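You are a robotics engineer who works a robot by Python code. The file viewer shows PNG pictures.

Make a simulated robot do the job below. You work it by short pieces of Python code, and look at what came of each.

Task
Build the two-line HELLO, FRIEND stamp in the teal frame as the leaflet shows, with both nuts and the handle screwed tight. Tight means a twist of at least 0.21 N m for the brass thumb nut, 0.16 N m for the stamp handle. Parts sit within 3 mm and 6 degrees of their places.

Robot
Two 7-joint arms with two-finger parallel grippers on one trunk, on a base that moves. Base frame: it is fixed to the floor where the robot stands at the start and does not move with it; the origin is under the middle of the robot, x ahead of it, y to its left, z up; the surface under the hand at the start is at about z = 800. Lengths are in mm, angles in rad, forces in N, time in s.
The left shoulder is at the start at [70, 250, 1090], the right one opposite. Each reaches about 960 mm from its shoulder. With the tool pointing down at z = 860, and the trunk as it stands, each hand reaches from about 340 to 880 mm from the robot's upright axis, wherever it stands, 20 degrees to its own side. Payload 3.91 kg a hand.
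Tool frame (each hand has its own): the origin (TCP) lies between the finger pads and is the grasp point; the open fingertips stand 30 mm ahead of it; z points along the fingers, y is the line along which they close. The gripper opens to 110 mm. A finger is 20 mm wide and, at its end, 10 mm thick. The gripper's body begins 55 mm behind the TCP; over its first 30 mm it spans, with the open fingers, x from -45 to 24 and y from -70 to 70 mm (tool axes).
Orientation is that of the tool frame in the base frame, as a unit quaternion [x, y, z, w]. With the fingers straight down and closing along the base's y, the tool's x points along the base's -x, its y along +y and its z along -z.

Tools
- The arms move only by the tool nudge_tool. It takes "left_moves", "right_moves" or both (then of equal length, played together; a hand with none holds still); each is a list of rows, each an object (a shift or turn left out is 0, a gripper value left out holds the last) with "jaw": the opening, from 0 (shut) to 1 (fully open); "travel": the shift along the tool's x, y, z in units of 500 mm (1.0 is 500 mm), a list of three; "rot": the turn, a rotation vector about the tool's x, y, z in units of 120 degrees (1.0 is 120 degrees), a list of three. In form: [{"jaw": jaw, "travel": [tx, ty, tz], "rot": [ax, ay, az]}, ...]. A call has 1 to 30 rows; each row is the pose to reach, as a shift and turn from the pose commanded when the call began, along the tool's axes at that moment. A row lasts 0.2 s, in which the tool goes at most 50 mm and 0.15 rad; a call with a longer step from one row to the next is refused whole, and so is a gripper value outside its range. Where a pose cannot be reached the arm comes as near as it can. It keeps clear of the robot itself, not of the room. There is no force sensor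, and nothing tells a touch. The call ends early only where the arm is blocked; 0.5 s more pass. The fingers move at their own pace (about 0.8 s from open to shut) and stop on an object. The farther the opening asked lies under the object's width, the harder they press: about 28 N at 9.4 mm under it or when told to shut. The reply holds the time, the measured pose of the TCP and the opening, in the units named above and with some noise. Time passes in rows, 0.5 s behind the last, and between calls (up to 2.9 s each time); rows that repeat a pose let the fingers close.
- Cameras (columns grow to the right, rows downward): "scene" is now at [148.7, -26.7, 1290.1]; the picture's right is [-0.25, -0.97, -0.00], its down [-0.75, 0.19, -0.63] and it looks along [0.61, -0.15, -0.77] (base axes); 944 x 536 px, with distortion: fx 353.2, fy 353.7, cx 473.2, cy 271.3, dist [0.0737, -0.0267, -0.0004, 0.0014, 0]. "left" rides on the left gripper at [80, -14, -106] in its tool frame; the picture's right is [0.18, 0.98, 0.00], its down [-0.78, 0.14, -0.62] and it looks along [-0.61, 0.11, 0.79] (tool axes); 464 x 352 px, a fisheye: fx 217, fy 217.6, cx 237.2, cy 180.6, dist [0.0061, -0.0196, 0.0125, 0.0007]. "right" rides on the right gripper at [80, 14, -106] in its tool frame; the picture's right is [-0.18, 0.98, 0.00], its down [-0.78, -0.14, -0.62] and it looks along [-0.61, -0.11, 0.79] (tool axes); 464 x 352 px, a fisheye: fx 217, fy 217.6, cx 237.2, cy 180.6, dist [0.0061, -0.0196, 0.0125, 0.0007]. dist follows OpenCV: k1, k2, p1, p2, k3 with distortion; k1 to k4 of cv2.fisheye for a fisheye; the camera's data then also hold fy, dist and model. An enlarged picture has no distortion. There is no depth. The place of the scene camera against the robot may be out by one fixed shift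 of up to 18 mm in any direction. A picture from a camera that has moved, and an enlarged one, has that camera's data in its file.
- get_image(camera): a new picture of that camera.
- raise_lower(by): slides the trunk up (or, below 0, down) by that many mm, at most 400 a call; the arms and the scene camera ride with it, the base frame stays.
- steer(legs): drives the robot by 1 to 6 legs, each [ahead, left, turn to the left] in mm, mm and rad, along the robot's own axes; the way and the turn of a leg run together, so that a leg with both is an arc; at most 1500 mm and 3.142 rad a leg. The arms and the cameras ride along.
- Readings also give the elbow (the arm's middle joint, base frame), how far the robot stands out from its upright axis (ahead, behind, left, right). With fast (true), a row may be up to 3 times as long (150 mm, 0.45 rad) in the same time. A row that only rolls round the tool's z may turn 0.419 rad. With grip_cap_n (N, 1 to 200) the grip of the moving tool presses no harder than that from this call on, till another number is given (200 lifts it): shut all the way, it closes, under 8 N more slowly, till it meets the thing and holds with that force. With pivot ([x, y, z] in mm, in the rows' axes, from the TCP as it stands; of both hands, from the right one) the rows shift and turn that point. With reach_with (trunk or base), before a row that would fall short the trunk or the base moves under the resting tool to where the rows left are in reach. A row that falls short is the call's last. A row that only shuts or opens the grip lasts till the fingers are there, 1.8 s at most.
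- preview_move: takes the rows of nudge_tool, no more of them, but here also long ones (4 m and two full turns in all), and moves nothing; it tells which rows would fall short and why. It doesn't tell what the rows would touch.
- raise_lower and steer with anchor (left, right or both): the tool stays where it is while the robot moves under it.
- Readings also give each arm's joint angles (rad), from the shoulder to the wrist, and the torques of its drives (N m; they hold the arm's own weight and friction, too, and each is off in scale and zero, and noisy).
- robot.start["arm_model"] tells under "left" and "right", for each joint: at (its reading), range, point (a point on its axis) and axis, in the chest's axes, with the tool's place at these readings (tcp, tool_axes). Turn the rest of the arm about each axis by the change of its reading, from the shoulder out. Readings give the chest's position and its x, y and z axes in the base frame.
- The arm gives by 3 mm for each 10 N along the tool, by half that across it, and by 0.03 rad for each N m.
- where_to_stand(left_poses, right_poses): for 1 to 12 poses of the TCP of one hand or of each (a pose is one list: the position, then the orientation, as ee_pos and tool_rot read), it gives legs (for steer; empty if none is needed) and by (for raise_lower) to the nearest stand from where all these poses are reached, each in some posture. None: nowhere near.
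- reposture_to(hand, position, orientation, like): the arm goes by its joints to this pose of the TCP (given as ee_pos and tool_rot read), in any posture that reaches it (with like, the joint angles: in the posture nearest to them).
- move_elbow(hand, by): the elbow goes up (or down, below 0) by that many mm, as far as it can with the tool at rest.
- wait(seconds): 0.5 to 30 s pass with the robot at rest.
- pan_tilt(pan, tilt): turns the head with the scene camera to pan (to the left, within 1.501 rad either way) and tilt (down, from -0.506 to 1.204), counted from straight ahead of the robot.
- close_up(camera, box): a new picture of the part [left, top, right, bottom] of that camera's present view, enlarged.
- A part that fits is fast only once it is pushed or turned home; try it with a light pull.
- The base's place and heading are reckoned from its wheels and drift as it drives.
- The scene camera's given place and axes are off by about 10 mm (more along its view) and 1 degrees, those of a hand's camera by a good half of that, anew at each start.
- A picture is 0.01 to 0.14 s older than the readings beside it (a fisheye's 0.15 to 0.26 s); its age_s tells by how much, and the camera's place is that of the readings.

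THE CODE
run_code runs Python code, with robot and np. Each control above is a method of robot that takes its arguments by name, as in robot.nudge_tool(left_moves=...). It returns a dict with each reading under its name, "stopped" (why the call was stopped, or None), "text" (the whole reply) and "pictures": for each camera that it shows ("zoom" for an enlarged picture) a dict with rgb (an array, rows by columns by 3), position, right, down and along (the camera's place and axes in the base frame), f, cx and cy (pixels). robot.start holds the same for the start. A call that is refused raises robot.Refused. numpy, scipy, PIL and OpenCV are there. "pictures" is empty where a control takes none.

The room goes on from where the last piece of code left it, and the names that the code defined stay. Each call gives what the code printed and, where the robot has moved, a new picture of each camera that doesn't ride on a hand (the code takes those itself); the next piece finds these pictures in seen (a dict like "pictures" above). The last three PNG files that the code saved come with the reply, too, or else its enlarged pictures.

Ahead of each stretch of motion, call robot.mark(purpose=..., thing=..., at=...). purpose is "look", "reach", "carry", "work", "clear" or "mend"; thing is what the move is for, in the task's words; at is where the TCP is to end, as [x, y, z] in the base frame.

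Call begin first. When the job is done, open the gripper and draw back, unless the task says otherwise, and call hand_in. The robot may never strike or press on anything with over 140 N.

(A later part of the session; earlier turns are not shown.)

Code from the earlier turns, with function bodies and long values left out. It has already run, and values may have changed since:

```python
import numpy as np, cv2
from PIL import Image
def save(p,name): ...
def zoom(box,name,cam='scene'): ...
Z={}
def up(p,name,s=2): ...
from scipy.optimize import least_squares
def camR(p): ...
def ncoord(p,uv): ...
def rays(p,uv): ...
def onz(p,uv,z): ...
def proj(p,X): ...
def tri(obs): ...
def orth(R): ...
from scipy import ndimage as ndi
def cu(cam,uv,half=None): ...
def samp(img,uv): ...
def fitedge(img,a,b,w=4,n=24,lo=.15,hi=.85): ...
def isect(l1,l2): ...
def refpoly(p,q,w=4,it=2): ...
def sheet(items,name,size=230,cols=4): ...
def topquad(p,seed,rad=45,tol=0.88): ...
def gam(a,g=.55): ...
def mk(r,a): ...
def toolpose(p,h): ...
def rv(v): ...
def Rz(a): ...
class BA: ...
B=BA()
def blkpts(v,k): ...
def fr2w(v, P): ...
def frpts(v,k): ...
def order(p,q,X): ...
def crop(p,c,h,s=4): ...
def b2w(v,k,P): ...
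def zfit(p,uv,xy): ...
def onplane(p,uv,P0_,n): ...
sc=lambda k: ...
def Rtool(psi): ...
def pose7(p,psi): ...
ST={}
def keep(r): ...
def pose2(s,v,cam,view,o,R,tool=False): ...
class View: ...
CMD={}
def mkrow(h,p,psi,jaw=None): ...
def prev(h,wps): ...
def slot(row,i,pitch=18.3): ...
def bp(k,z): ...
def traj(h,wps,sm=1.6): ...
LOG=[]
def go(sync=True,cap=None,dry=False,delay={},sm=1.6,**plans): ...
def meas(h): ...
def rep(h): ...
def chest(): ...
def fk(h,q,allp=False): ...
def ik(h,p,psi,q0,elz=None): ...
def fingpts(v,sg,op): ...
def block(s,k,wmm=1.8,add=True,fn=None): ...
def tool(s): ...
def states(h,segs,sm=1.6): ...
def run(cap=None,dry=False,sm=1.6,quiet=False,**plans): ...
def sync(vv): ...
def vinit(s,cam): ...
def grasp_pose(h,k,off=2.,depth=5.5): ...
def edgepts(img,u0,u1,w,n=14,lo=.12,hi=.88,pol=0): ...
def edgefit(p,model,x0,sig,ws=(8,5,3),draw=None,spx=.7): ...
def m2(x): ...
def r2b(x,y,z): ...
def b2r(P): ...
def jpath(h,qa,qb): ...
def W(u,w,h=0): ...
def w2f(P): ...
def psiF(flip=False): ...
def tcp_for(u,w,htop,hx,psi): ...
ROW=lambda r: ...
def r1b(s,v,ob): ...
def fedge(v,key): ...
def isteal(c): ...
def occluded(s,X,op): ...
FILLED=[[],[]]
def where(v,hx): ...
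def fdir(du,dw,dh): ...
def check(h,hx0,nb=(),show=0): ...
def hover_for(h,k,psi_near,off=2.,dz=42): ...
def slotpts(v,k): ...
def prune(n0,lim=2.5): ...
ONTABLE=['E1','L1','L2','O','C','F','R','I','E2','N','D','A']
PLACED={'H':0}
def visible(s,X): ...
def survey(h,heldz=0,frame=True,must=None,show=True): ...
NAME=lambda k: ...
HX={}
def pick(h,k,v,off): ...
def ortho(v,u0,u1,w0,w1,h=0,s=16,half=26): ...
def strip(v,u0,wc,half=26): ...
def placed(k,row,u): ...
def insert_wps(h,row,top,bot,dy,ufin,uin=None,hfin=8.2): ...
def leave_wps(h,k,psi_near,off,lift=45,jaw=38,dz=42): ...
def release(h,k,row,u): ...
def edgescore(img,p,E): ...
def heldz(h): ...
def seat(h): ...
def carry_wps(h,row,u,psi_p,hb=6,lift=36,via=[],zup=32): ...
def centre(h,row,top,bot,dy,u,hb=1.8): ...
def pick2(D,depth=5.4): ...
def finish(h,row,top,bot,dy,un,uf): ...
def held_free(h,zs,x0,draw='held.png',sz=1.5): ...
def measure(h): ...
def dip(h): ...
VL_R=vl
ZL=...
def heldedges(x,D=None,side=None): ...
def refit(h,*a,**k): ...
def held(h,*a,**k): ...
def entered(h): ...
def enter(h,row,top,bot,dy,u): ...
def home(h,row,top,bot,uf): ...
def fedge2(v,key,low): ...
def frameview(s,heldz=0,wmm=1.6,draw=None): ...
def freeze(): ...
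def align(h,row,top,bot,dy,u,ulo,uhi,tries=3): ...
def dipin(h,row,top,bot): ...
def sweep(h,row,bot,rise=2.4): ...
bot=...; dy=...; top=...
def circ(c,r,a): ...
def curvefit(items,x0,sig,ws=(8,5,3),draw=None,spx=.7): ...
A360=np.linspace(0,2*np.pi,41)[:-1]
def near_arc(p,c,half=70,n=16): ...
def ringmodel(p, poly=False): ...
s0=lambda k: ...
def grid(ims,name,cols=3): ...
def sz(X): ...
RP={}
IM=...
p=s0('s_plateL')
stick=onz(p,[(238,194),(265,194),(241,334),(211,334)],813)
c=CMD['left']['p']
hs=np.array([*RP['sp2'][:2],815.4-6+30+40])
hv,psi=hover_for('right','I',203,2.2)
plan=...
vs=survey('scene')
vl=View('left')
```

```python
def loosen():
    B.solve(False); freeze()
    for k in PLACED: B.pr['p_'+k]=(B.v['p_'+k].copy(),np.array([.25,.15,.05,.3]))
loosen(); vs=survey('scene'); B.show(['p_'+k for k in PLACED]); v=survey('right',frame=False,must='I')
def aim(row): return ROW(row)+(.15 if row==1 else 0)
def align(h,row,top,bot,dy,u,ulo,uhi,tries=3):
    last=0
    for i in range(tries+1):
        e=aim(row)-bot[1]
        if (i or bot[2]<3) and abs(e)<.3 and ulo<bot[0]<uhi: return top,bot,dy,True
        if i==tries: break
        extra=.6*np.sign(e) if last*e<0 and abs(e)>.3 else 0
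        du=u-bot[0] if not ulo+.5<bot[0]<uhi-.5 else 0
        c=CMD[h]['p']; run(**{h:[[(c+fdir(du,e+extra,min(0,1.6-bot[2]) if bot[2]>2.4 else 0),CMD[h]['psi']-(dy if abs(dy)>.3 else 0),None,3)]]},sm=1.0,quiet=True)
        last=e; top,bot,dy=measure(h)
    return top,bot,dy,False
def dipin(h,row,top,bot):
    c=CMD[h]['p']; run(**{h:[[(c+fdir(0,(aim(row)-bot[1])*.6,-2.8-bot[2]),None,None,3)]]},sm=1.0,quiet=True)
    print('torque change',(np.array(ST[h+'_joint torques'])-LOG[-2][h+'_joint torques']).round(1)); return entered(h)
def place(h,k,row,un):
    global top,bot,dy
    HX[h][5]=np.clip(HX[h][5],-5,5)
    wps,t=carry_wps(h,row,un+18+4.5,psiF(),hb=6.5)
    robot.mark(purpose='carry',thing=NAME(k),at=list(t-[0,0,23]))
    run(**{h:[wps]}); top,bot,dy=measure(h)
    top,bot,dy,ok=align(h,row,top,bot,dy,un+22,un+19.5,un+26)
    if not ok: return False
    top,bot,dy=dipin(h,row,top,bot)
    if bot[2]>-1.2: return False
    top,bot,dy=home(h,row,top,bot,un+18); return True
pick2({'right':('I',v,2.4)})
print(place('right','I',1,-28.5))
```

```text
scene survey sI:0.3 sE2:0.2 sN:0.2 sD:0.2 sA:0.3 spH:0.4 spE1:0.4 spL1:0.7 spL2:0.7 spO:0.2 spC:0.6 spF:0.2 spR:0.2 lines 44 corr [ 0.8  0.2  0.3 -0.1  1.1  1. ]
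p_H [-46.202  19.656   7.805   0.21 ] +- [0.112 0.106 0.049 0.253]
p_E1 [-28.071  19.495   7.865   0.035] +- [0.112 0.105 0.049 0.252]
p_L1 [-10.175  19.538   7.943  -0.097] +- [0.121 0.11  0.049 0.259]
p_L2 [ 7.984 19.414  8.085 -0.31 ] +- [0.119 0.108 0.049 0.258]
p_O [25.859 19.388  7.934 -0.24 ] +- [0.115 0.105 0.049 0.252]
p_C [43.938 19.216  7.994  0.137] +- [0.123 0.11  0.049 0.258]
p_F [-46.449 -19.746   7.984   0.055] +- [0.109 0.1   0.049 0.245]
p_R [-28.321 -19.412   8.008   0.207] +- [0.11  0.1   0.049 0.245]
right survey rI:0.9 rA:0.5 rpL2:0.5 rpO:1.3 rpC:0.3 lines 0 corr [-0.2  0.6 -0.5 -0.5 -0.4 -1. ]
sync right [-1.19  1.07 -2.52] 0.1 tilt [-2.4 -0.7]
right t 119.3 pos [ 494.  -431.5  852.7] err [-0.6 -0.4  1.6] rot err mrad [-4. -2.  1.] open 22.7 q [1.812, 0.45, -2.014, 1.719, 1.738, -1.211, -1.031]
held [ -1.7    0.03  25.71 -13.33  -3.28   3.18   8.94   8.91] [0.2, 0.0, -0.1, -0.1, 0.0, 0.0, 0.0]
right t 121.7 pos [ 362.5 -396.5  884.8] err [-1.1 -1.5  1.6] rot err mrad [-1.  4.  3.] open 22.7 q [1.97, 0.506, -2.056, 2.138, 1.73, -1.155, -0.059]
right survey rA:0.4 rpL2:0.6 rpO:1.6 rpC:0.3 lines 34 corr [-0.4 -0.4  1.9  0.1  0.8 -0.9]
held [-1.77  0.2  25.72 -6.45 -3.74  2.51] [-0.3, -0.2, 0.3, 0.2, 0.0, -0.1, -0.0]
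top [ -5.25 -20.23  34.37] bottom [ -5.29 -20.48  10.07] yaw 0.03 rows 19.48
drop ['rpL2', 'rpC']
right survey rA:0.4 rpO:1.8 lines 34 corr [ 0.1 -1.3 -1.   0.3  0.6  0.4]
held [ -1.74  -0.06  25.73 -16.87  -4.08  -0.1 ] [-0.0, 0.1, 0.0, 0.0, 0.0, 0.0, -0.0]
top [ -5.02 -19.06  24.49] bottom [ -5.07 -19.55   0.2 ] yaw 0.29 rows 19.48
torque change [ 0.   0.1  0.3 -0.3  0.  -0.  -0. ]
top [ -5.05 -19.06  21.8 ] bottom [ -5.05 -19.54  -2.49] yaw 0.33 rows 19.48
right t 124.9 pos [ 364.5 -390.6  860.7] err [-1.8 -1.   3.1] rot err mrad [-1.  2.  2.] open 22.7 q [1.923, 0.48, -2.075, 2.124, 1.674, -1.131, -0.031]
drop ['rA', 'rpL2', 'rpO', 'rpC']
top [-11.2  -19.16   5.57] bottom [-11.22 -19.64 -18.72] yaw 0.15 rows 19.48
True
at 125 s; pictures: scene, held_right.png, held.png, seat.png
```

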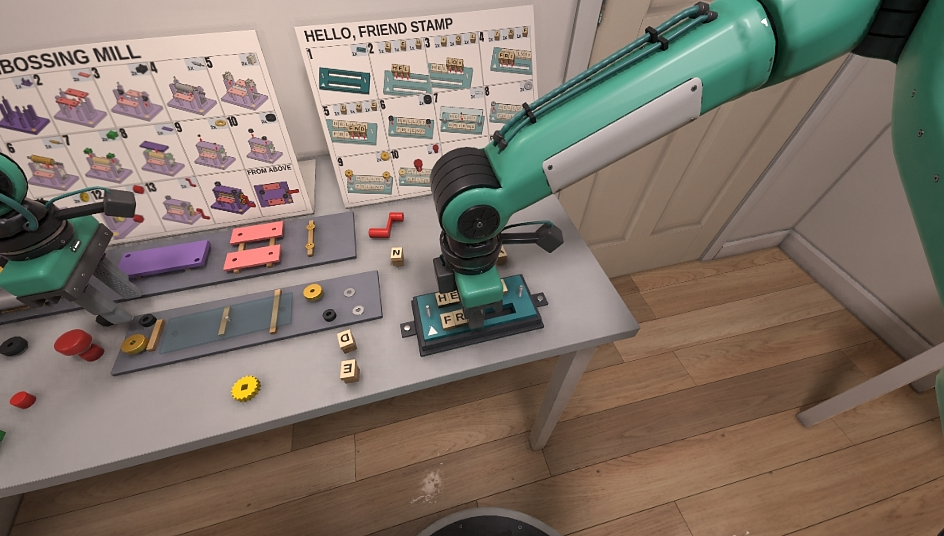

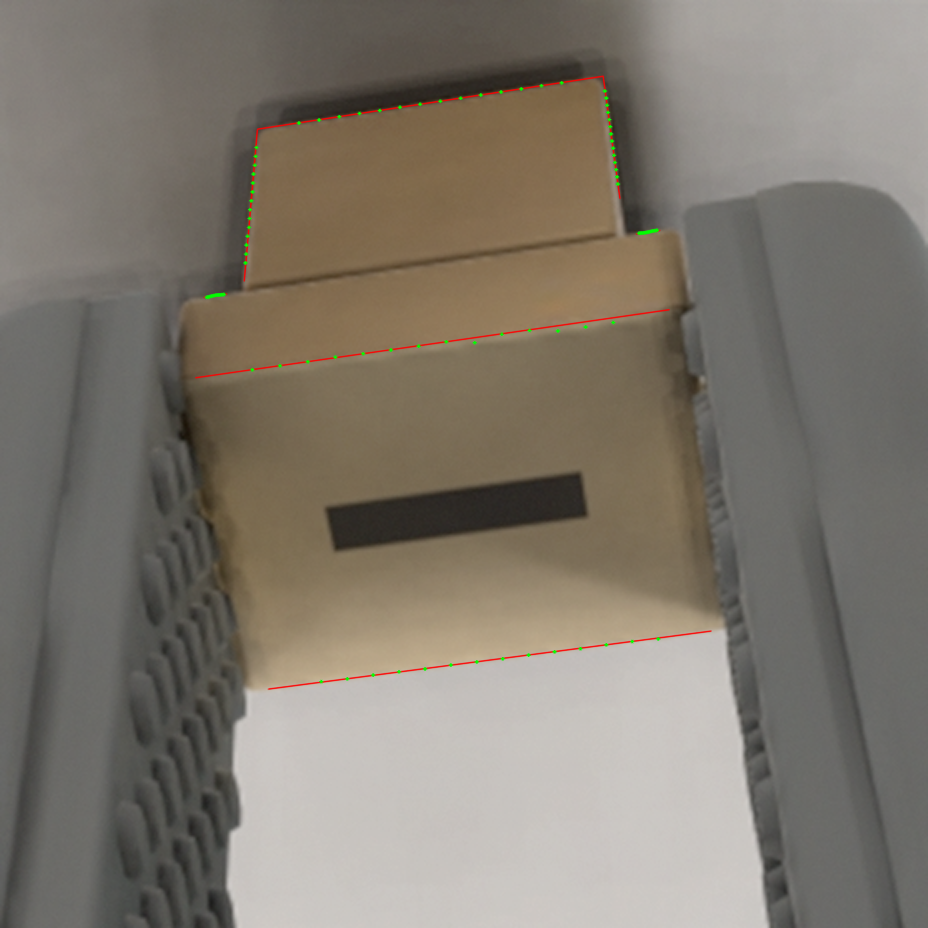

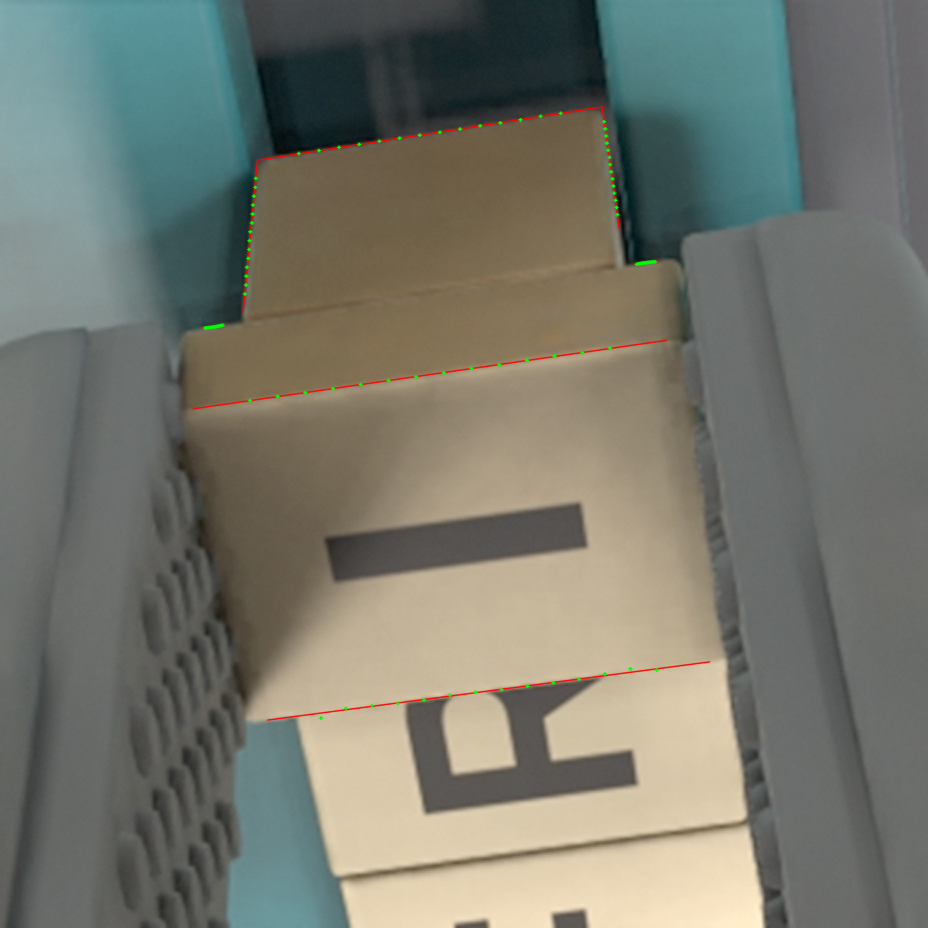

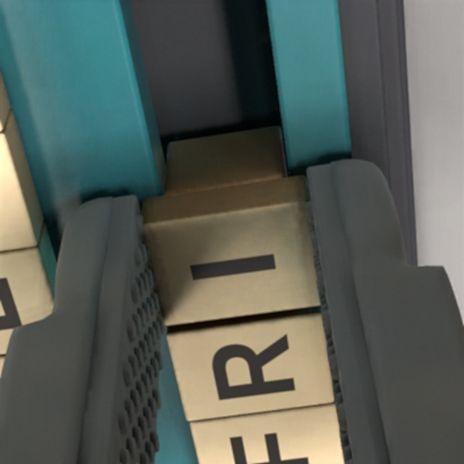

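```python
def letgo_next(h,k,row,u,knext,psin,off=2.4,du=-.8,dh=0):
    c=CMD[h]['p']+fdir(du,0,dh); sv=CMD[h]['p']; CMD[h]['p']=c; wps,hv=leave_wps(h,knext,psin,off,lift=42); CMD[h]['p']=sv
    plan={h:[[(c,None,None,2)],('jaw',30),wps]}
    run(dry=True,**plan); robot.mark(purpose='reach',thing=NAME(knext),at=list(hv-[0,0,42])); run(**plan)
    FILLED[row].append(u); placed(k,row,u); loosen(); B.pr['p_'+k][1][:2]=[1.5,.4]
    return survey(h,frame=False,must=knext)
prev('right',[(CMD['right']['p']+[0,0,40],166),(bp('E2',890),340.5),(bp('E2',850),340.5),([*slot(1,3)[:2],880],166),(bp('N',850),155),([*slot(1,4)[:2],880],166),(bp('D',850),355.9),([*slot(1,5)[:2],880],166)])
v=letgo_next('right','I',1,-10.3,'E2',340.5,dh=.8)
vs=survey('scene'); B.show(['p_F','p_R','p_I']); up(v.p,'hr.png')
```

```text
right hand would fall short: row 10, 11 (row 10: joint 7 at its end (1 is at the shoulder); short by 15.0 mm and 0.227 rad; another posture of the arm reaches the last pose; with reach_with the robot looks for a place from which the rows are in reach)
28 rows every row is in reach
right t 131.1 pos [ 374.8 -206.1  896.3] err [-1.2 -0.6  3.3] rot err mrad [ 1. -2.  4.] open 37.4 q [1.773, 0.08, -1.77, 1.894, 1.703, -1.335, -2.84]
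right survey rE2:0.8 rN:0.2 rD:1.0 lines 0 corr [ 1.  -0.8 -0.1 -0.7  0.7  0.6]
odd shape E2 1.72
scene survey sN:0.3 sD:1.1 sA:1.0 spH:0.2 spE1:0.3 spL1:0.3 spL2:0.5 spO:0.5 spC:0.5 spF:0.4 spR:0.3 spI:0.2 lines 34 corr [-1.2 -0.3  0.   1.6 -1.6  0. ]
p_F [-46.041 -19.8     7.982   0.073] +- [0.115 0.103 0.049 0.248]
p_R [-28.188 -19.268   8.018   0.184] +- [0.115 0.102 0.049 0.247]
p_I [-10.152 -19.261   8.002  -0.011] +- [0.127 0.129 0.05  0.246]
at 131 s; pictures: scene, hr.png
```

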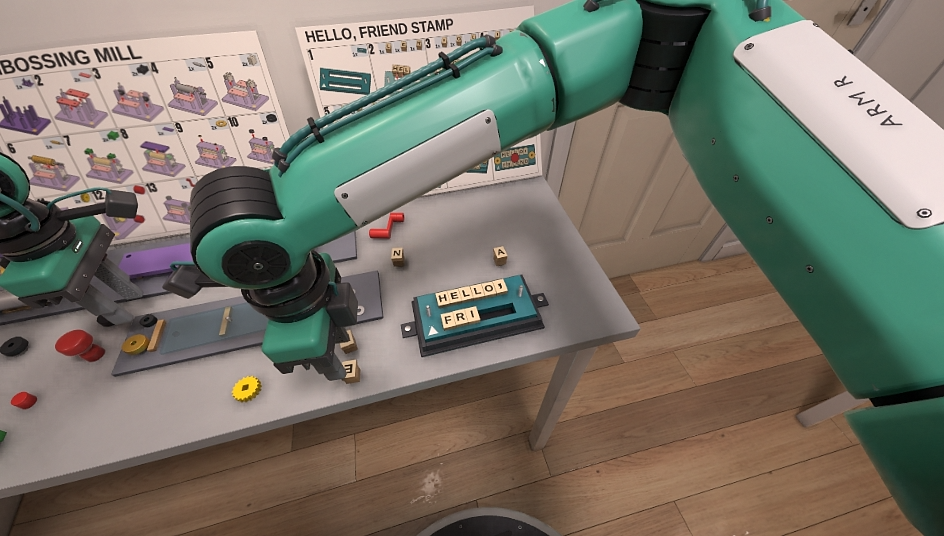

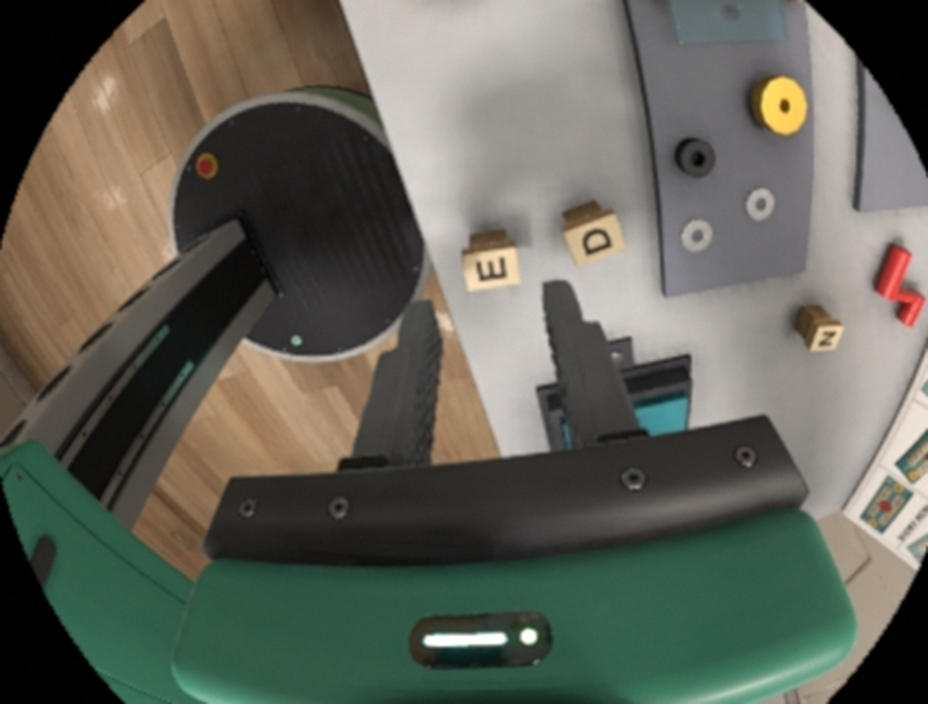

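```python
ZR={k:v.c(cu('right',uv,hh)) for k,uv,hh in(('w1',(348,117),28),('w2',(380,102),28),('sp1',(347,79),28),('nut1',(391,53),28))}
def loosen():
    B.solve(False); freeze()
    for k in PLACED: B.pr['p_'+k]=(B.v['p_'+k].copy(),np.array([.3,.2,.05,.3]))
    for k in ONTABLE: B.pr['b_'+k]=(B.v['b_'+k].copy(),np.array([.25,.25,.3]))
loosen(); v=survey('right',frame=False,must='E2')
pick2({'right':('E2',v,2.4)})
print(place('right','E2',1,-10.2))
```

```text
right survey rE2:0.7 rN:0.2 rD:0.9 lines 0 corr [ 1.  -0.7 -0.2 -0.6  0.1  0.4]
sync right [-1.38 -0.79  1.86] 0.25 tilt [1.1 2.4]
right t 132.7 pos [ 376.4 -206.   851.9] err [ 0.4 -0.6  0.8] rot err mrad [-1.  2. -2.] open 23.0 q [1.705, 0.065, -1.826, 1.878, 1.627, -1.297, -2.824]
held [-2.54  0.03 25.15  0.76  1.08 -0.39  8.97  8.92] [-0.5, 0.1, 0.3, 0.2, -0.0, 0.0, -0.2]
right t 138.5 pos [ 358.1 -414.2  882.5] err [-0.8 -0.6 -0.1] rot err mrad [ 3.  2. -2.] open 23.0 q [1.988, 0.553, -2.086, 2.161, 1.723, -1.143, -0.084]
right survey rA:0.3 rpC:0.3 lines 23 corr [-0.7 -0.2  0.9 -0.7 -1.   0.5]
held [-2.55  0.08 25.14  0.99  1.52  0.49] [-0.3, 0.5, 0.2, 0.0, 0.1, -0.0, -0.1]
top [ 12.35 -20.43  31.9 ] bottom [ 12.43 -20.42   7.6 ] yaw -0.08 rows 19.48
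odd shape pO 1.23
drop ['rpC']
right survey rA:0.4 lines 16 corr [ 0.1 -1.8 -0.1 -0.8  0.2 -1.5]
held [-2.55 -0.12 25.11 -8.32  1.34 -6.53] [-0.4, 0.2, 0.2, 0.0, -0.2, -0.1, -0.1]
top [ 12.28 -19.22  26.09] bottom [ 12.33 -19.5    1.79] yaw 0.27 rows 19.48
torque change [-0.   0.1  0.  -0.4  0.  -0.  -0.1]
top [ 12.96 -19.67  21.16] bottom [ 13.01 -19.95  -3.14] yaw 0.43 rows 19.48
right t 141.5 pos [ 362.3 -409.3  858.6] err [ 0.8 -0.9  0. ] rot err mrad [ 0.  3. -2.] open 23.0 q [1.941, 0.529, -2.101, 2.142, 1.674, -1.121, -0.061]
odd shape A 2.51
top [  7.35 -17.32   8.56] bottom [  7.43 -17.6  -15.74] yaw 0.29 rows 19.48
True
at 142 s; pictures: scene, held_right.png, held.png, seat.png
```

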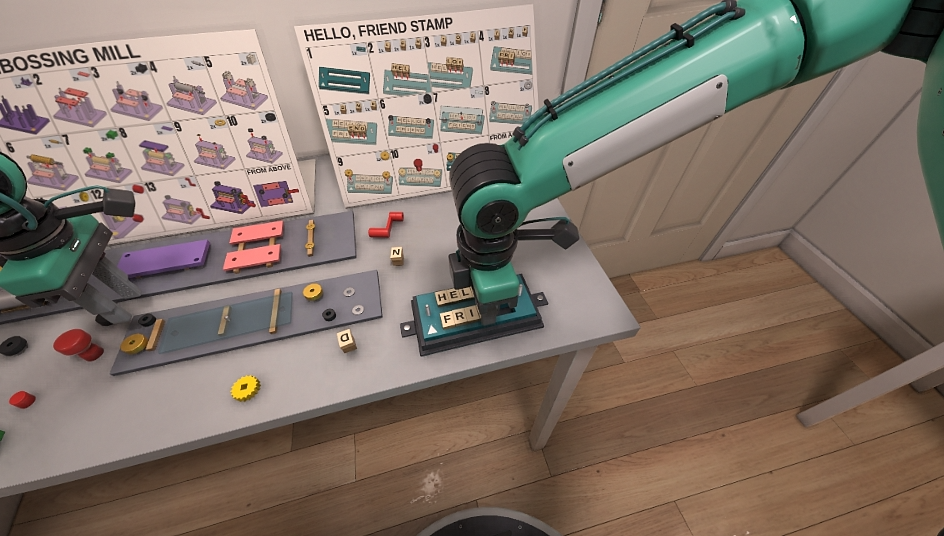

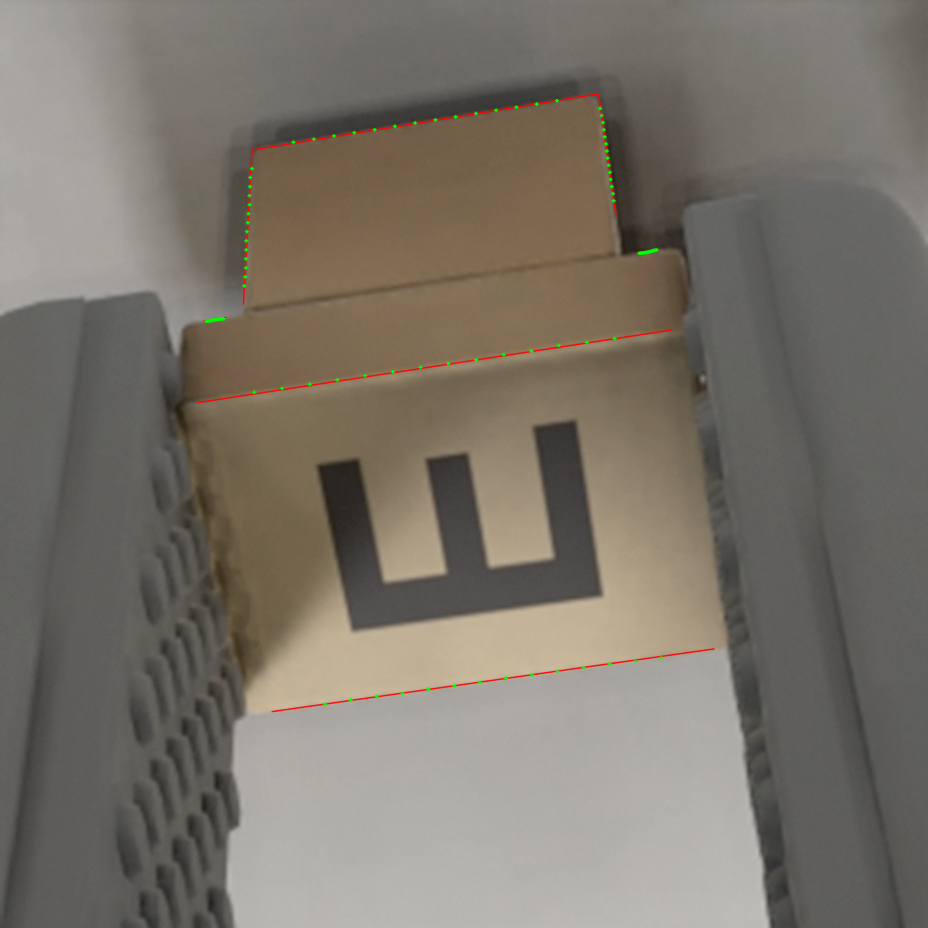

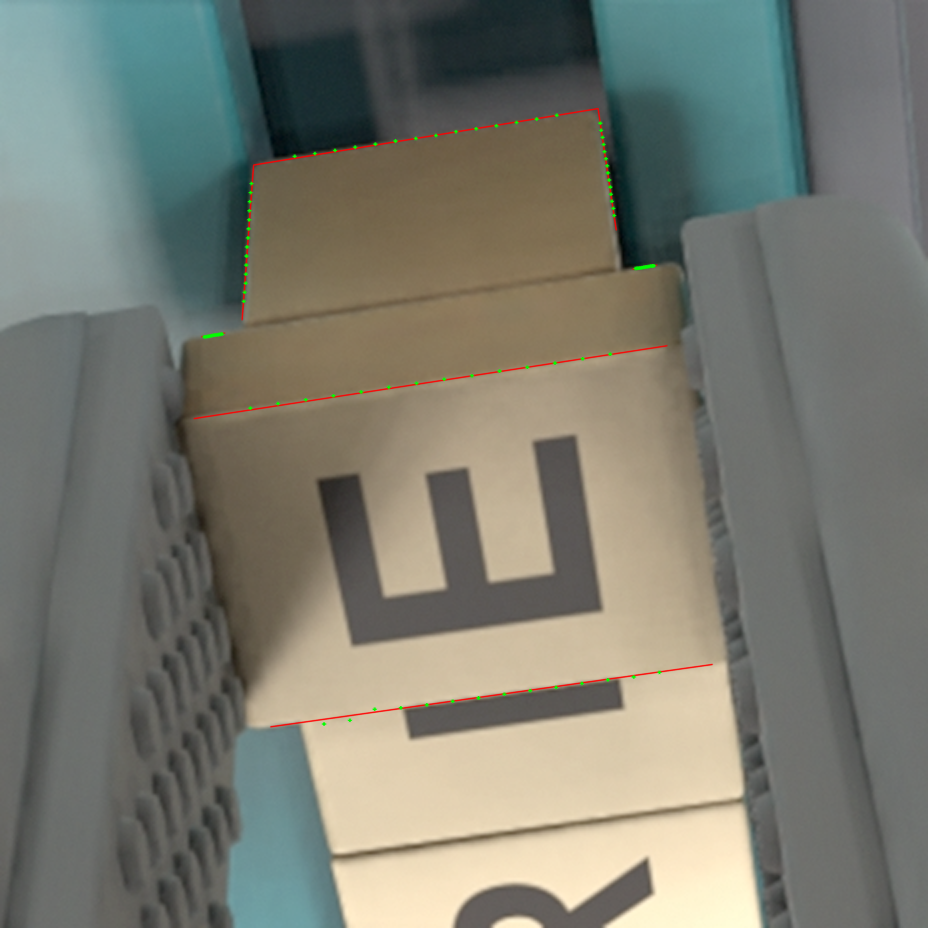

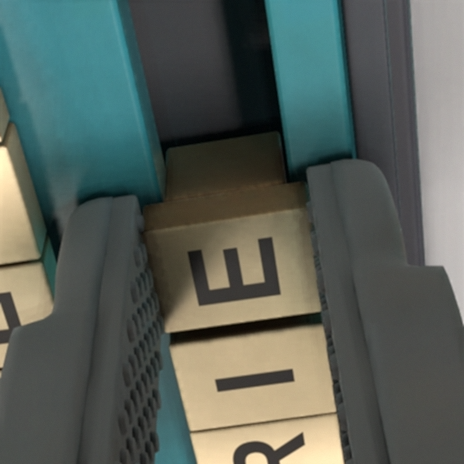

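```python
_fedge=fedge
def fedge(v,key):
    if key[0]!=2: return _fedge(v,key)
    L,Wd=v['fout']; sd=key[1]
    if sd in'tb': s=1 if sd=='t' else -1; return np.array([[-L/2,s*Wd/2,0],[L/2,s*Wd/2,0]]),np.array([0,-s,0])
    s=1 if sd=='r' else -1; return np.array([[s*L/2,-Wd/2,0],[s*L/2,Wd/2,0]]),np.array([-s,0,0])
B.add('fout',[168,76.8],1.)
def frameview1(s,heldz=0,wmm=1.6,keys=None):
    s.heldz=heldz; op=ST.get(s.cam+'_opening',0); pics=getattr(s,'pics',[]); s.pics=pics; c=s.c(); n=0; cf=w2f(c['position'])
    for p in pics: p['c']=s.c(p)
    for key in keys or [(r,sd) for r in(0,1,2) for sd in'tblr']:
        E,nr=fedge(B.v,key); ts=np.linspace(.04,.96,30) if key[1] in'tb' else (np.linspace(.2,.8,6) if key[0]<2 else np.linspace(.06,.94,16)); got={}
        wall=-((cf-E[0])@nr)/cf[2]*12.1; low=0<wall<3.0
        if key[0]==2 and wall>-.5: continue
        if low: E,nr=fedge2(B.v,key,True)
        for t in ts:
            Pf=E[0]+t*(E[1]-E[0]); X=W(*Pf)
            ry=c['position']+np.linspace(.7,1,60)[:,None]*(X-c['position']); rf=w2f(ry)
            if any(FILLED[r] and ((rf[:,0]>-58)&(rf[:,0]<max(FILLED[r])+11.5)&(abs(rf[:,1]-ROW(r))<14)&(rf[:,2]<9)).any() for r in(0,1)): continue
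            if ((np.hypot(abs(rf[:,0])-71,rf[:,1])<STUDR[0])&(rf[:,2]<STUDR[1])).any(): continue
            if low and ((abs(rf[:,0])>54)&(rf[:,2]<0)).any() and key[1] in'tb': continue
            if low and key[1] in 'lr': continue
            if occluded(s,X,op): continue
            u=proj(c,X)
            if s.cam!='scene' and not(6<u[0]<458 and 6<u[1]<346 and np.hypot(u[0]-237,u[1]-180)<215): continue
            j=None
            for i,p in enumerate(pics):
                uu=proj(p['c'],X); Hh,Ww=p['rgb'].shape[:2]
                if 30<uu[0]<Ww-30 and 30<uu[1]<Hh-30: j=i;break
            if j is None:
                p=cu(s.cam,u,None if s.cam=='scene' else 40); p['c']=s.c(p); p['img']=ndi.gaussian_filter(p['rgb'].astype(float),(.7,.7,0)); pics.append(p); j=len(pics)-1
                uu=proj(p['c'],X)
                if not(12<uu[0]<p['rgb'].shape[1]-12 and 12<uu[1]<p['rgb'].shape[0]-12): pics.pop(); continue
            p=pics[j]; ss=np.linspace(wmm+.4,-wmm-.4,81); d=(E[1]-E[0])/np.linalg.norm(E[1]-E[0])
            U=[proj(p['c'],fr2w(B.v,Pf+ss[:,None]*nr+k*d)) for k in(-.6,-.3,0,.3,.6)]; val=sum(samp(p['img'],x) for x in U)/5
            if not isteal(val[:6].mean(0)): continue
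            g=ndi.gaussian_filter1d(-np.gradient(val[:,1]+val[:,2]-1.6*val[:,0]),1.5); k=g.argmax()
            if low:
                pk=[i for i in range(3,78) if g[i]>=g[i-1] and g[i]>g[i+1] and g[i]>.45*g.max()]
                if not pk: continue
                k=pk[-1]
            if g[k]<1.0 or k<3 or k>77: continue
            ww=np.clip(g-.6*g[k],0,None)*(abs(np.arange(81)-k)<=4); uv=(U[2]*ww[:,None]).sum(0)/ww.sum()
            got.setdefault(j,[]).append(uv)
        for j,uv in got.items():
            B.see(s.cam,s.id,pics[j],uv,lambda v,key=key,low=low:fr2w(v,fedge2(v,key,low)[0]),(1.2 if low else .8) if s.cam!='scene' else .6,'%d%s'%key); B.obs[-1]['line']=True; n+=1
    return n
STUDR=[5,24]
def frameview(s,heldz=0,wmm=1.6,draw=None):
    n0=len(B.obs); frameview1(s,heldz,3.6); B.solve(False); del B.obs[n0:]; return frameview1(s,heldz,1.4)
loosen(); n0=len(B.obs); top,bot,dy=seat('right'); print(' '.join('%s:%.1f'%(o['tag'],np.sqrt((B.r1(B.v,o)**2).sum(1).mean())) for o in B.obs[n0:]),B.v['fout'])
v=letgo_next('right','E2',1,7.9,'N',155,du=-1.4)
vs=survey('scene'); B.show(['p_F','p_R','p_I','p_E2','fout'])
pick2({'right':('N',v,2.4)})
print(place('right','N',1,B.v['p_E2'][0]))
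```

```text
top [  9.76 -19.02   7.8 ] bottom [  9.85 -19.3  -16.49] yaw 0.19 rows 19.48
1t:0.1 1b:0.1 1r:0.2 2t:0.0 2t:0.1 2t:0.0 2b:2.4 2b:0.3 2b:0.4 rA:0.3 rpC:0.2 [168.   76.1]
11 rows every row is in reach
right t 144.4 pos [ 540.2 -342.4  894.2] err [ 0.4 -2.6  1.2] rot err mrad [-2.  3. -5.] open 37.7 q [1.864, 0.206, -1.997, 1.504, 1.897, -1.244, -0.195]
odd shape D 6.07
right survey rN:0.7 lines 0 corr [-0.8  0.  -0.7 -0.3  0.   0.8]
odd shape N 1.25
scene survey sD:0.2 sA:0.2 spH:0.1 spE1:0.2 spL1:0.2 spL2:0.3 spO:1.0 spC:0.2 spF:0.1 spR:0.3 spI:0.3 spE2:0.3 lines 48 corr [-0.4  0.1  0.1  0.7 -0.1 -0.4]
p_F [-46.242 -19.786   7.982   0.079] +- [0.124 0.117 0.05  0.245]
p_R [-28.253 -19.198   8.02    0.12 ] +- [0.121 0.116 0.05  0.247]
p_I [-10.286 -19.24    8.002   0.034] +- [0.12  0.116 0.05  0.247]
p_E2 [  7.487 -19.309   8.002   0.011] +- [0.128 0.134 0.05  0.248]
fout [167.956  76.098] +- [0.112 0.037]
sync right [-0.25 -1.64  0.35] -0.26 tilt [-4.6 -3.3]
right t 146.0 pos [ 539.1 -338.5  849.9] err [-0.8  1.3 -1.2] rot err mrad [-2. -1. -1.] open 23.0 q [1.808, 0.187, -2.032, 1.499, 1.85, -1.185, -0.173]
held [ -1.49  -0.01  24.25 -23.97   2.66   5.24   9.02   9.  ] [-0.0, 0.1, 0.0, -0.0, -0.0, 0.0, -0.1]
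right t 148.5 pos [ 357.1 -428.7  880.8] err [ 2.2  1.  -0.9] rot err mrad [-1.  2.  4.] open 23.0 q [1.981, 0.592, -2.089, 2.169, 1.705, -1.161, -0.117]
right survey rA:0.2 rpC:0.3 lines 30 corr [-1.2 -0.5  0.6 -0.7  1.3 -0.1]
held [ -1.38  -0.31  24.18 -45.47   4.1  -11.09] [-0.5, 0.9, 0.2, 0.0, -0.5, -0.2, -0.1]
top [ 28.92 -18.83  31.09] bottom [ 29.15 -19.96   6.82] yaw 1.12 rows 19.48
right survey rA:0.3 rpC:0.3 lines 30 corr [-0.4  1.1  0.2 -0.9 -1.3  4. ]
held [ -1.35  -0.35  24.14 -45.18   3.03  -9.97] [-0.3, 0.8, 0.5, -0.0, -0.2, -0.2, -0.0]
top [ 29.28 -19.34  27.2 ] bottom [ 29.36 -20.46   2.92] yaw 0.27 rows 19.48
right survey rA:0.2 lines 28 corr [-1.6 -0.2  1.3 -1.1  0.3 -1.1]
held [ -1.29  -0.37  24.1  -44.85   1.95  -5.98] [-0.0, 0.8, -0.0, -0.1, -0.2, -0.1, 0.0]
top [ 29.79 -18.36  24.42] bottom [ 29.92 -19.5    0.15] yaw -0.37 rows 19.48
torque change [-0.   0.3  0.1 -0.2  0.1 -0.1 -0.1]
top [ 29.81 -18.24  21.79] bottom [ 29.98 -19.37  -2.48] yaw -0.39 rows 19.48
right t 151.9 pos [ 358.4 -425.2  857.2] err [ 0.5  0.3 -0.9] rot err mrad [-1.  2.  5.] open 23.0 q [1.946, 0.565, -2.119, 2.157, 1.662, -1.124, -0.077]
top [ 25.47 -18.64   8.13] bottom [ 25.63 -19.83 -16.14] yaw -0.28 rows 19.48
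True
at 152 s; pictures: scene, held_right.png, held.png, seat.png
```

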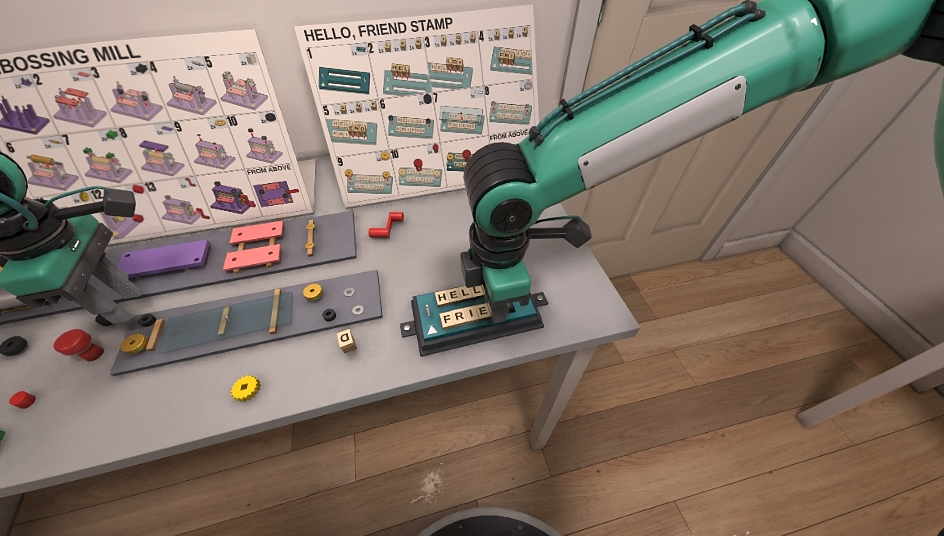

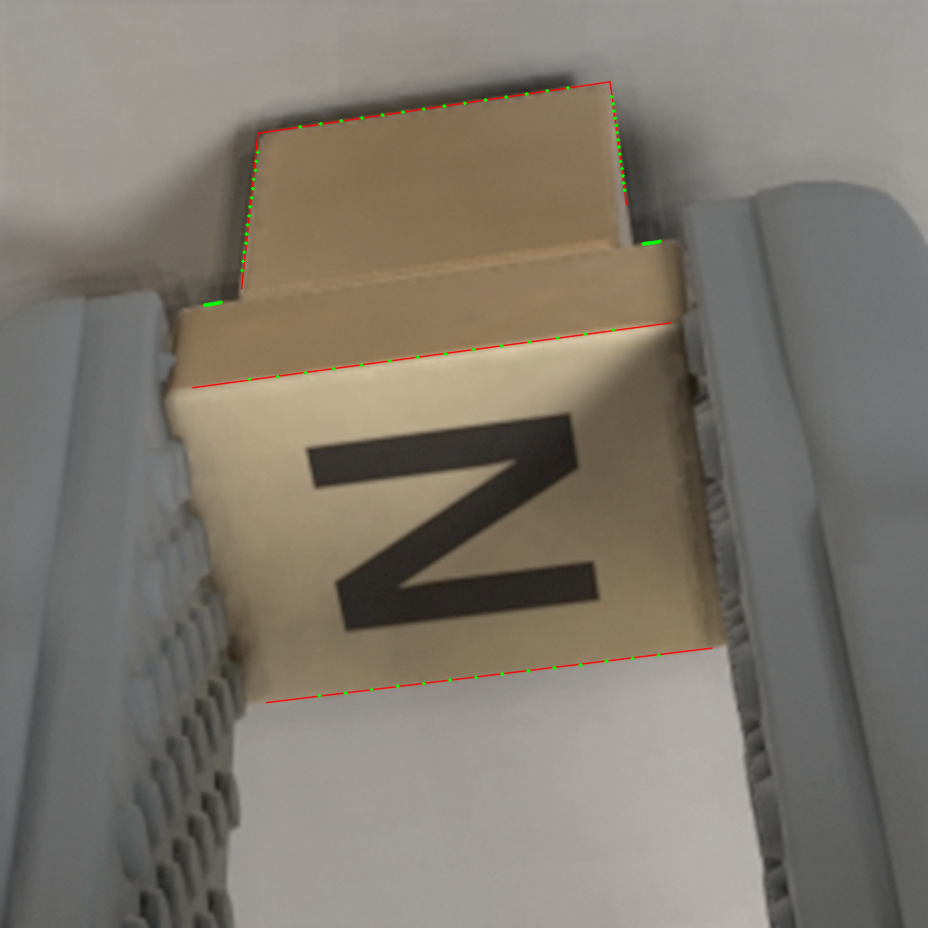

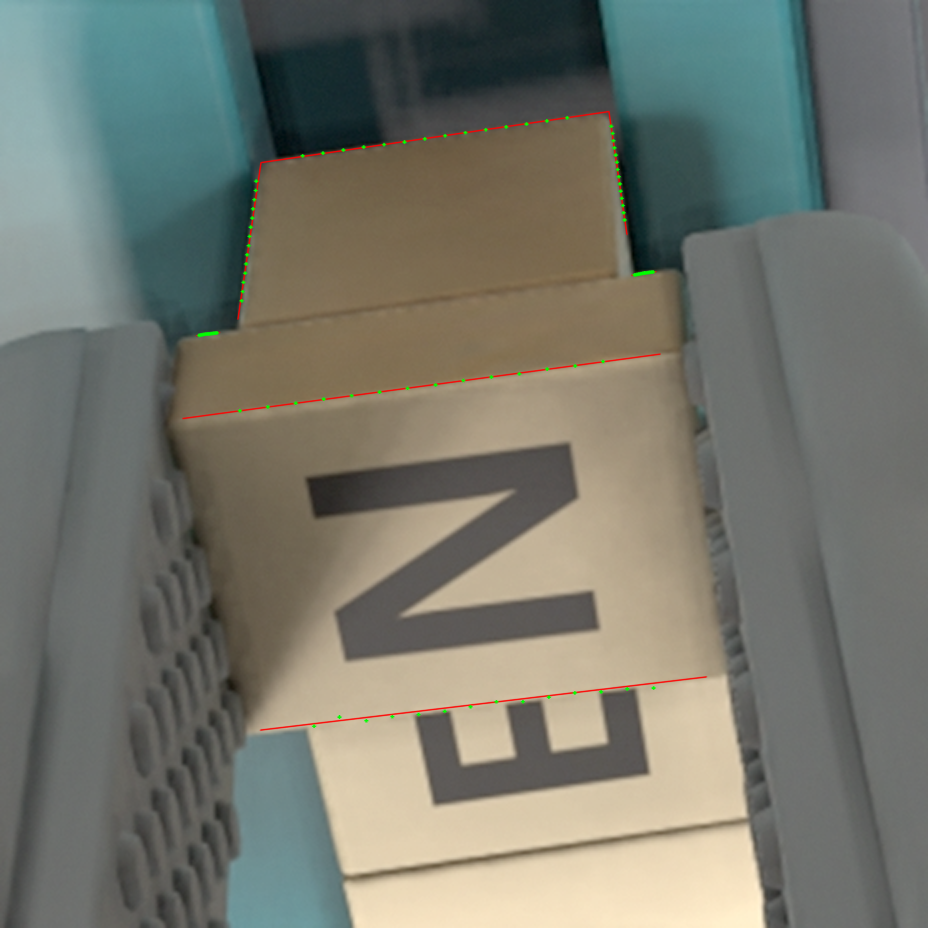

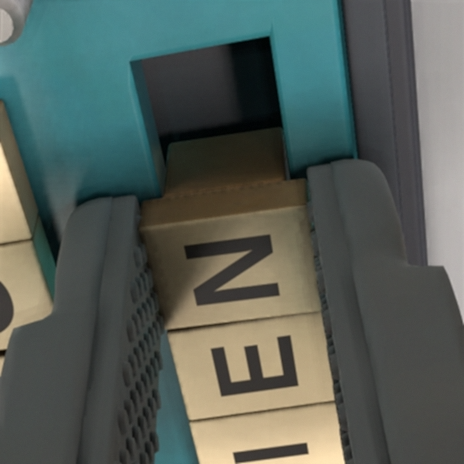

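```python
c=CMD['right']['p']+[0,0,42]
prev('right',[(c,166),(bp('D',893),-4.1),(bp('D',851),-4.1),(bp('D',900),-4.1),([*slot(1,5)[:2],900],166),([*slot(1,5)[:2],858],166)])
prev('right',[(c,166),(bp('D',893),175.9),(bp('D',851),175.9),(bp('D',900),175.9),([*slot(1,5)[:2],900],-14.2),([*slot(1,5)[:2],858],-14.2)])
```

```text
every row is in reach
every row is in reach
at 152 s; pictures: scene
```

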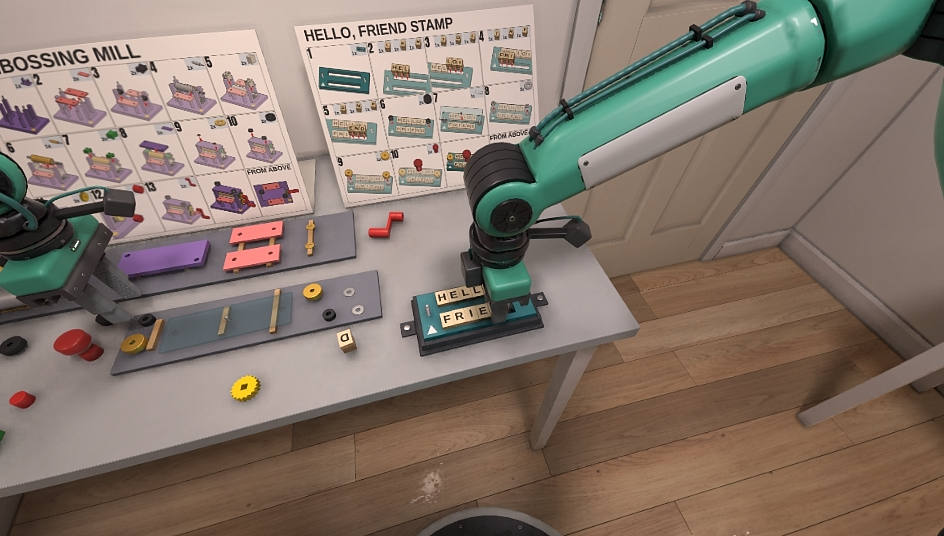

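```python
v=letgo_next('right','N',1,25.6,'D',-4.1,du=-.3)
vs=survey('scene'); B.show(['p_F','p_R','p_I','p_E2','p_N']); up(v.p,'hr.png')
vl=View('left'); p=vl.zoom(RP['sp2'][:3]); 
x,res,ims=curvefit([(vl.c(p),ringmodel(vl.c(p)))],np.r_[RP['sp2'][:2],815.3,8.85,3.53,8.3],[3,3,.3,.05,.05,.2],(25,12,5,3),400); print(x,res); grid(ims,'ring.png',1); xs2=x
```

```text
27 rows every row is in reach
right t 158.0 pos [ 421.  -213.3  892.5] err [-0.5  1.1 -0.5] rot err mrad [ 3. -0.  3.] open 37.9 q [2.161, -0.093, -2.176, 1.77, 2.161, -0.906, 2.862]
right survey rD:0.7 lines 0 corr [-1.1  0.7 -0.9  0.2  0.8 -0. ]
scene survey sD:0.3 sA:0.1 spH:0.1 spE1:0.1 spL1:0.3 spL2:0.3 spO:0.9 spC:0.3 spF:0.1 spR:0.2 spI:0.2 spE2:0.2 spN:0.3 lines 37 corr [-0.4  0.2  0.1  0.8  0.  -0.2]
p_F [-46.149 -19.709   7.985   0.001] +- [0.122 0.118 0.05  0.245]
p_R [-28.34  -19.169   8.021   0.005] +- [0.119 0.117 0.05  0.246]
p_I [-10.392 -19.281   8.     -0.041] +- [0.117 0.116 0.05  0.246]
p_E2 [  7.554 -19.485   7.996  -0.086] +- [0.117 0.117 0.05  0.248]
p_N [ 25.548 -19.329   8.002  -0.106] +- [0.127 0.138 0.05  0.249]
[604.321  28.304 815.485   8.928   3.573   8.33 ] [[0.3, 0.2, 0.2]]
at 158 s; pictures: scene, hr.png, ring.png
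```

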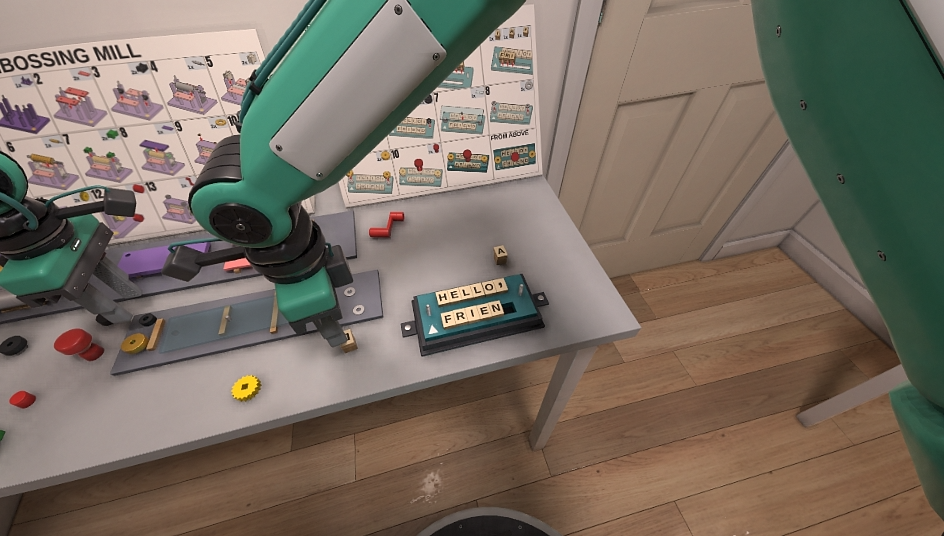

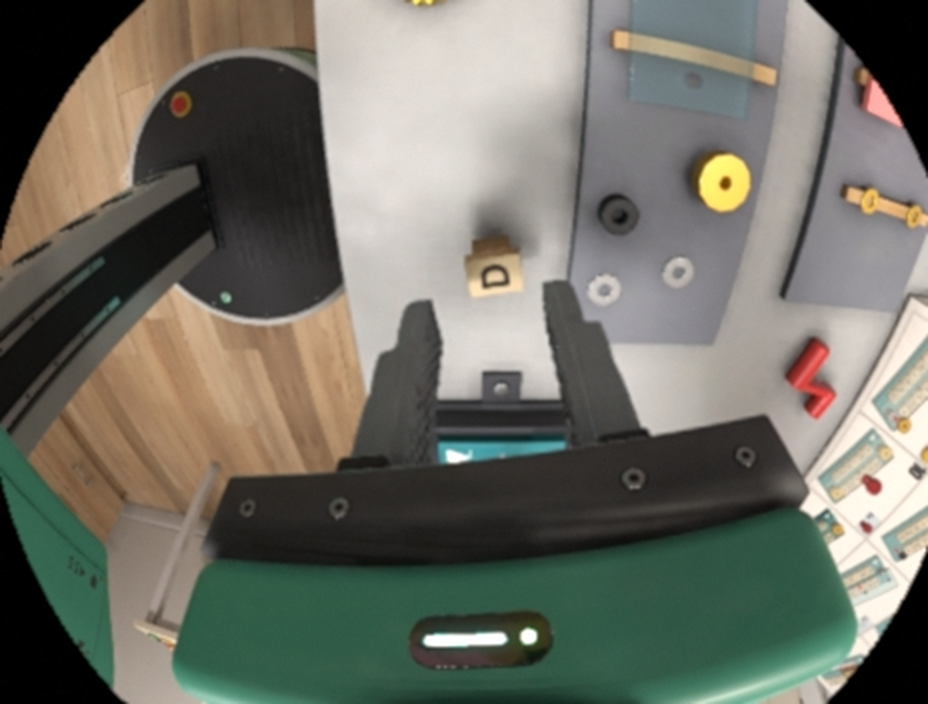

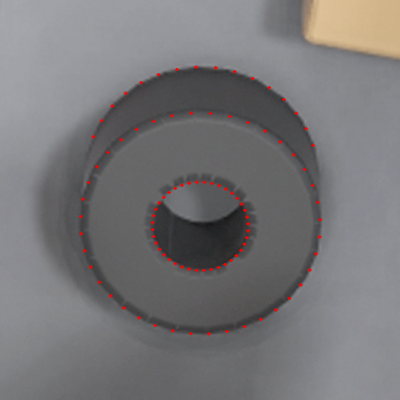

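```python
ZR2={k:v.c(cu('right',uv,hh)) for k,uv,hh in(('w1',(302,145),28),('w2',(339,136),28),('sp1',(309,107),28),('nut1',(361,92),28),('hole',(347,40),28),('plate',(345,30),45))}
sync(vl); gl=np.array([xs2[0],xs2[1],xs2[2]-6+30]); sync(v); g,psi=grasp_pose('right','D',2.6,5.4)
pl={'left':states('left',[[(gl+[0,0,14],None,24,25),(gl,None,24,10)]]),'right':states('right',[[(g+[0,0,14],psi,34,25),(g,psi,34,12)]])}
n=max(len(s) for s in pl.values())+1
robot.mark(purpose='reach',thing='letter D (left hand: spacer)',at=list(g))
run(**{h:[('rows',s+[s[-1]]*(n-len(s))),('jaw',0)] for h,s in pl.items()})
assert 21.5<ST['right_opening']<24.5
ONTABLE.remove('D'); HX['right'],p=held('right',(2*heldz('right')+24.6)/3,-2.6,sz=.4)
def tpic(h,X,half=30):
    full=robot.get_image(camera=h)['pictures'][h]; return B.cal(cu(h,proj(B.cal(full,h,tool=True),np.array(X,float)),half),h,tool=True)
def toolz(h):
    t,R=toolpose(robot.get_image(camera=h)['pictures'][h],h); return (t[2]+ST[h+'_ee_pos'][2])/2
ZS2=toolz('left')-815.4; print('spacer top in tool z',ZS2); save(tpic('left',[0,0,28]),'z.png')
HX['right'][5]=np.clip(HX['right'][5],-5,5)
wps,t=carry_wps('right',1,45.0,psiF(),hb=14,zup=24)
robot.mark(purpose='carry',thing='letter D',at=list(t-[0,0,30]))
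run(right=[wps]); top,bot,dy=measure('right')
```

```text
sync left [ 0.37 -0.55  0.2 ] 0.1 tilt [-3.9 -1. ]
sync right [-2.09  1.23  0.35] 0.18 tilt [1.8 4.8]
left t 160.2 pos [606.6  27.9 839.2] err [ 2.3 -0.4 -0.3] rot err mrad [-6.  1. -1.] open 16.4 q [1.408, 1.079, -1.513, 1.747, -1.662, 1.496, -0.901]
right t 160.2 pos [ 421.8 -214.3  850.7] err [ 0.3  0.1 -0.4] rot err mrad [-3.  3. -1.] open 22.7 q [2.11, -0.134, -2.239, 1.758, 2.122, -0.836, 2.889]
held [-1.61  0.06 24.26 -2.37 -0.48 -4.27  8.92  8.87] [-0.4, 0.0, 0.2, -0.0, -0.0, -0.0, -0.1]
spacer top in tool z 23.77588836231473
right t 166.0 pos [ 352.6 -444.9  891. ] err [ 1.4 -0.5  1.8] rot err mrad [-2.  3.  1.] open 22.7 q [1.99, 0.649, -2.073, 2.183, 1.717, -1.194, -0.143]
right survey rA:0.2 lines 12 corr [-1.1  1.   0.6  0.6  0.9  0.1]
held [-1.7   0.27 24.32  6.73  0.75  2.64] [-0.4, -0.4, 0.4, 0.3, 0.1, 0.1, -0.1]
top [ 44.6  -19.72  38.76] bottom [ 44.76 -19.69  14.46] yaw -0.36 rows 19.48
at 166 s; pictures: scene, z.png, held.png
```

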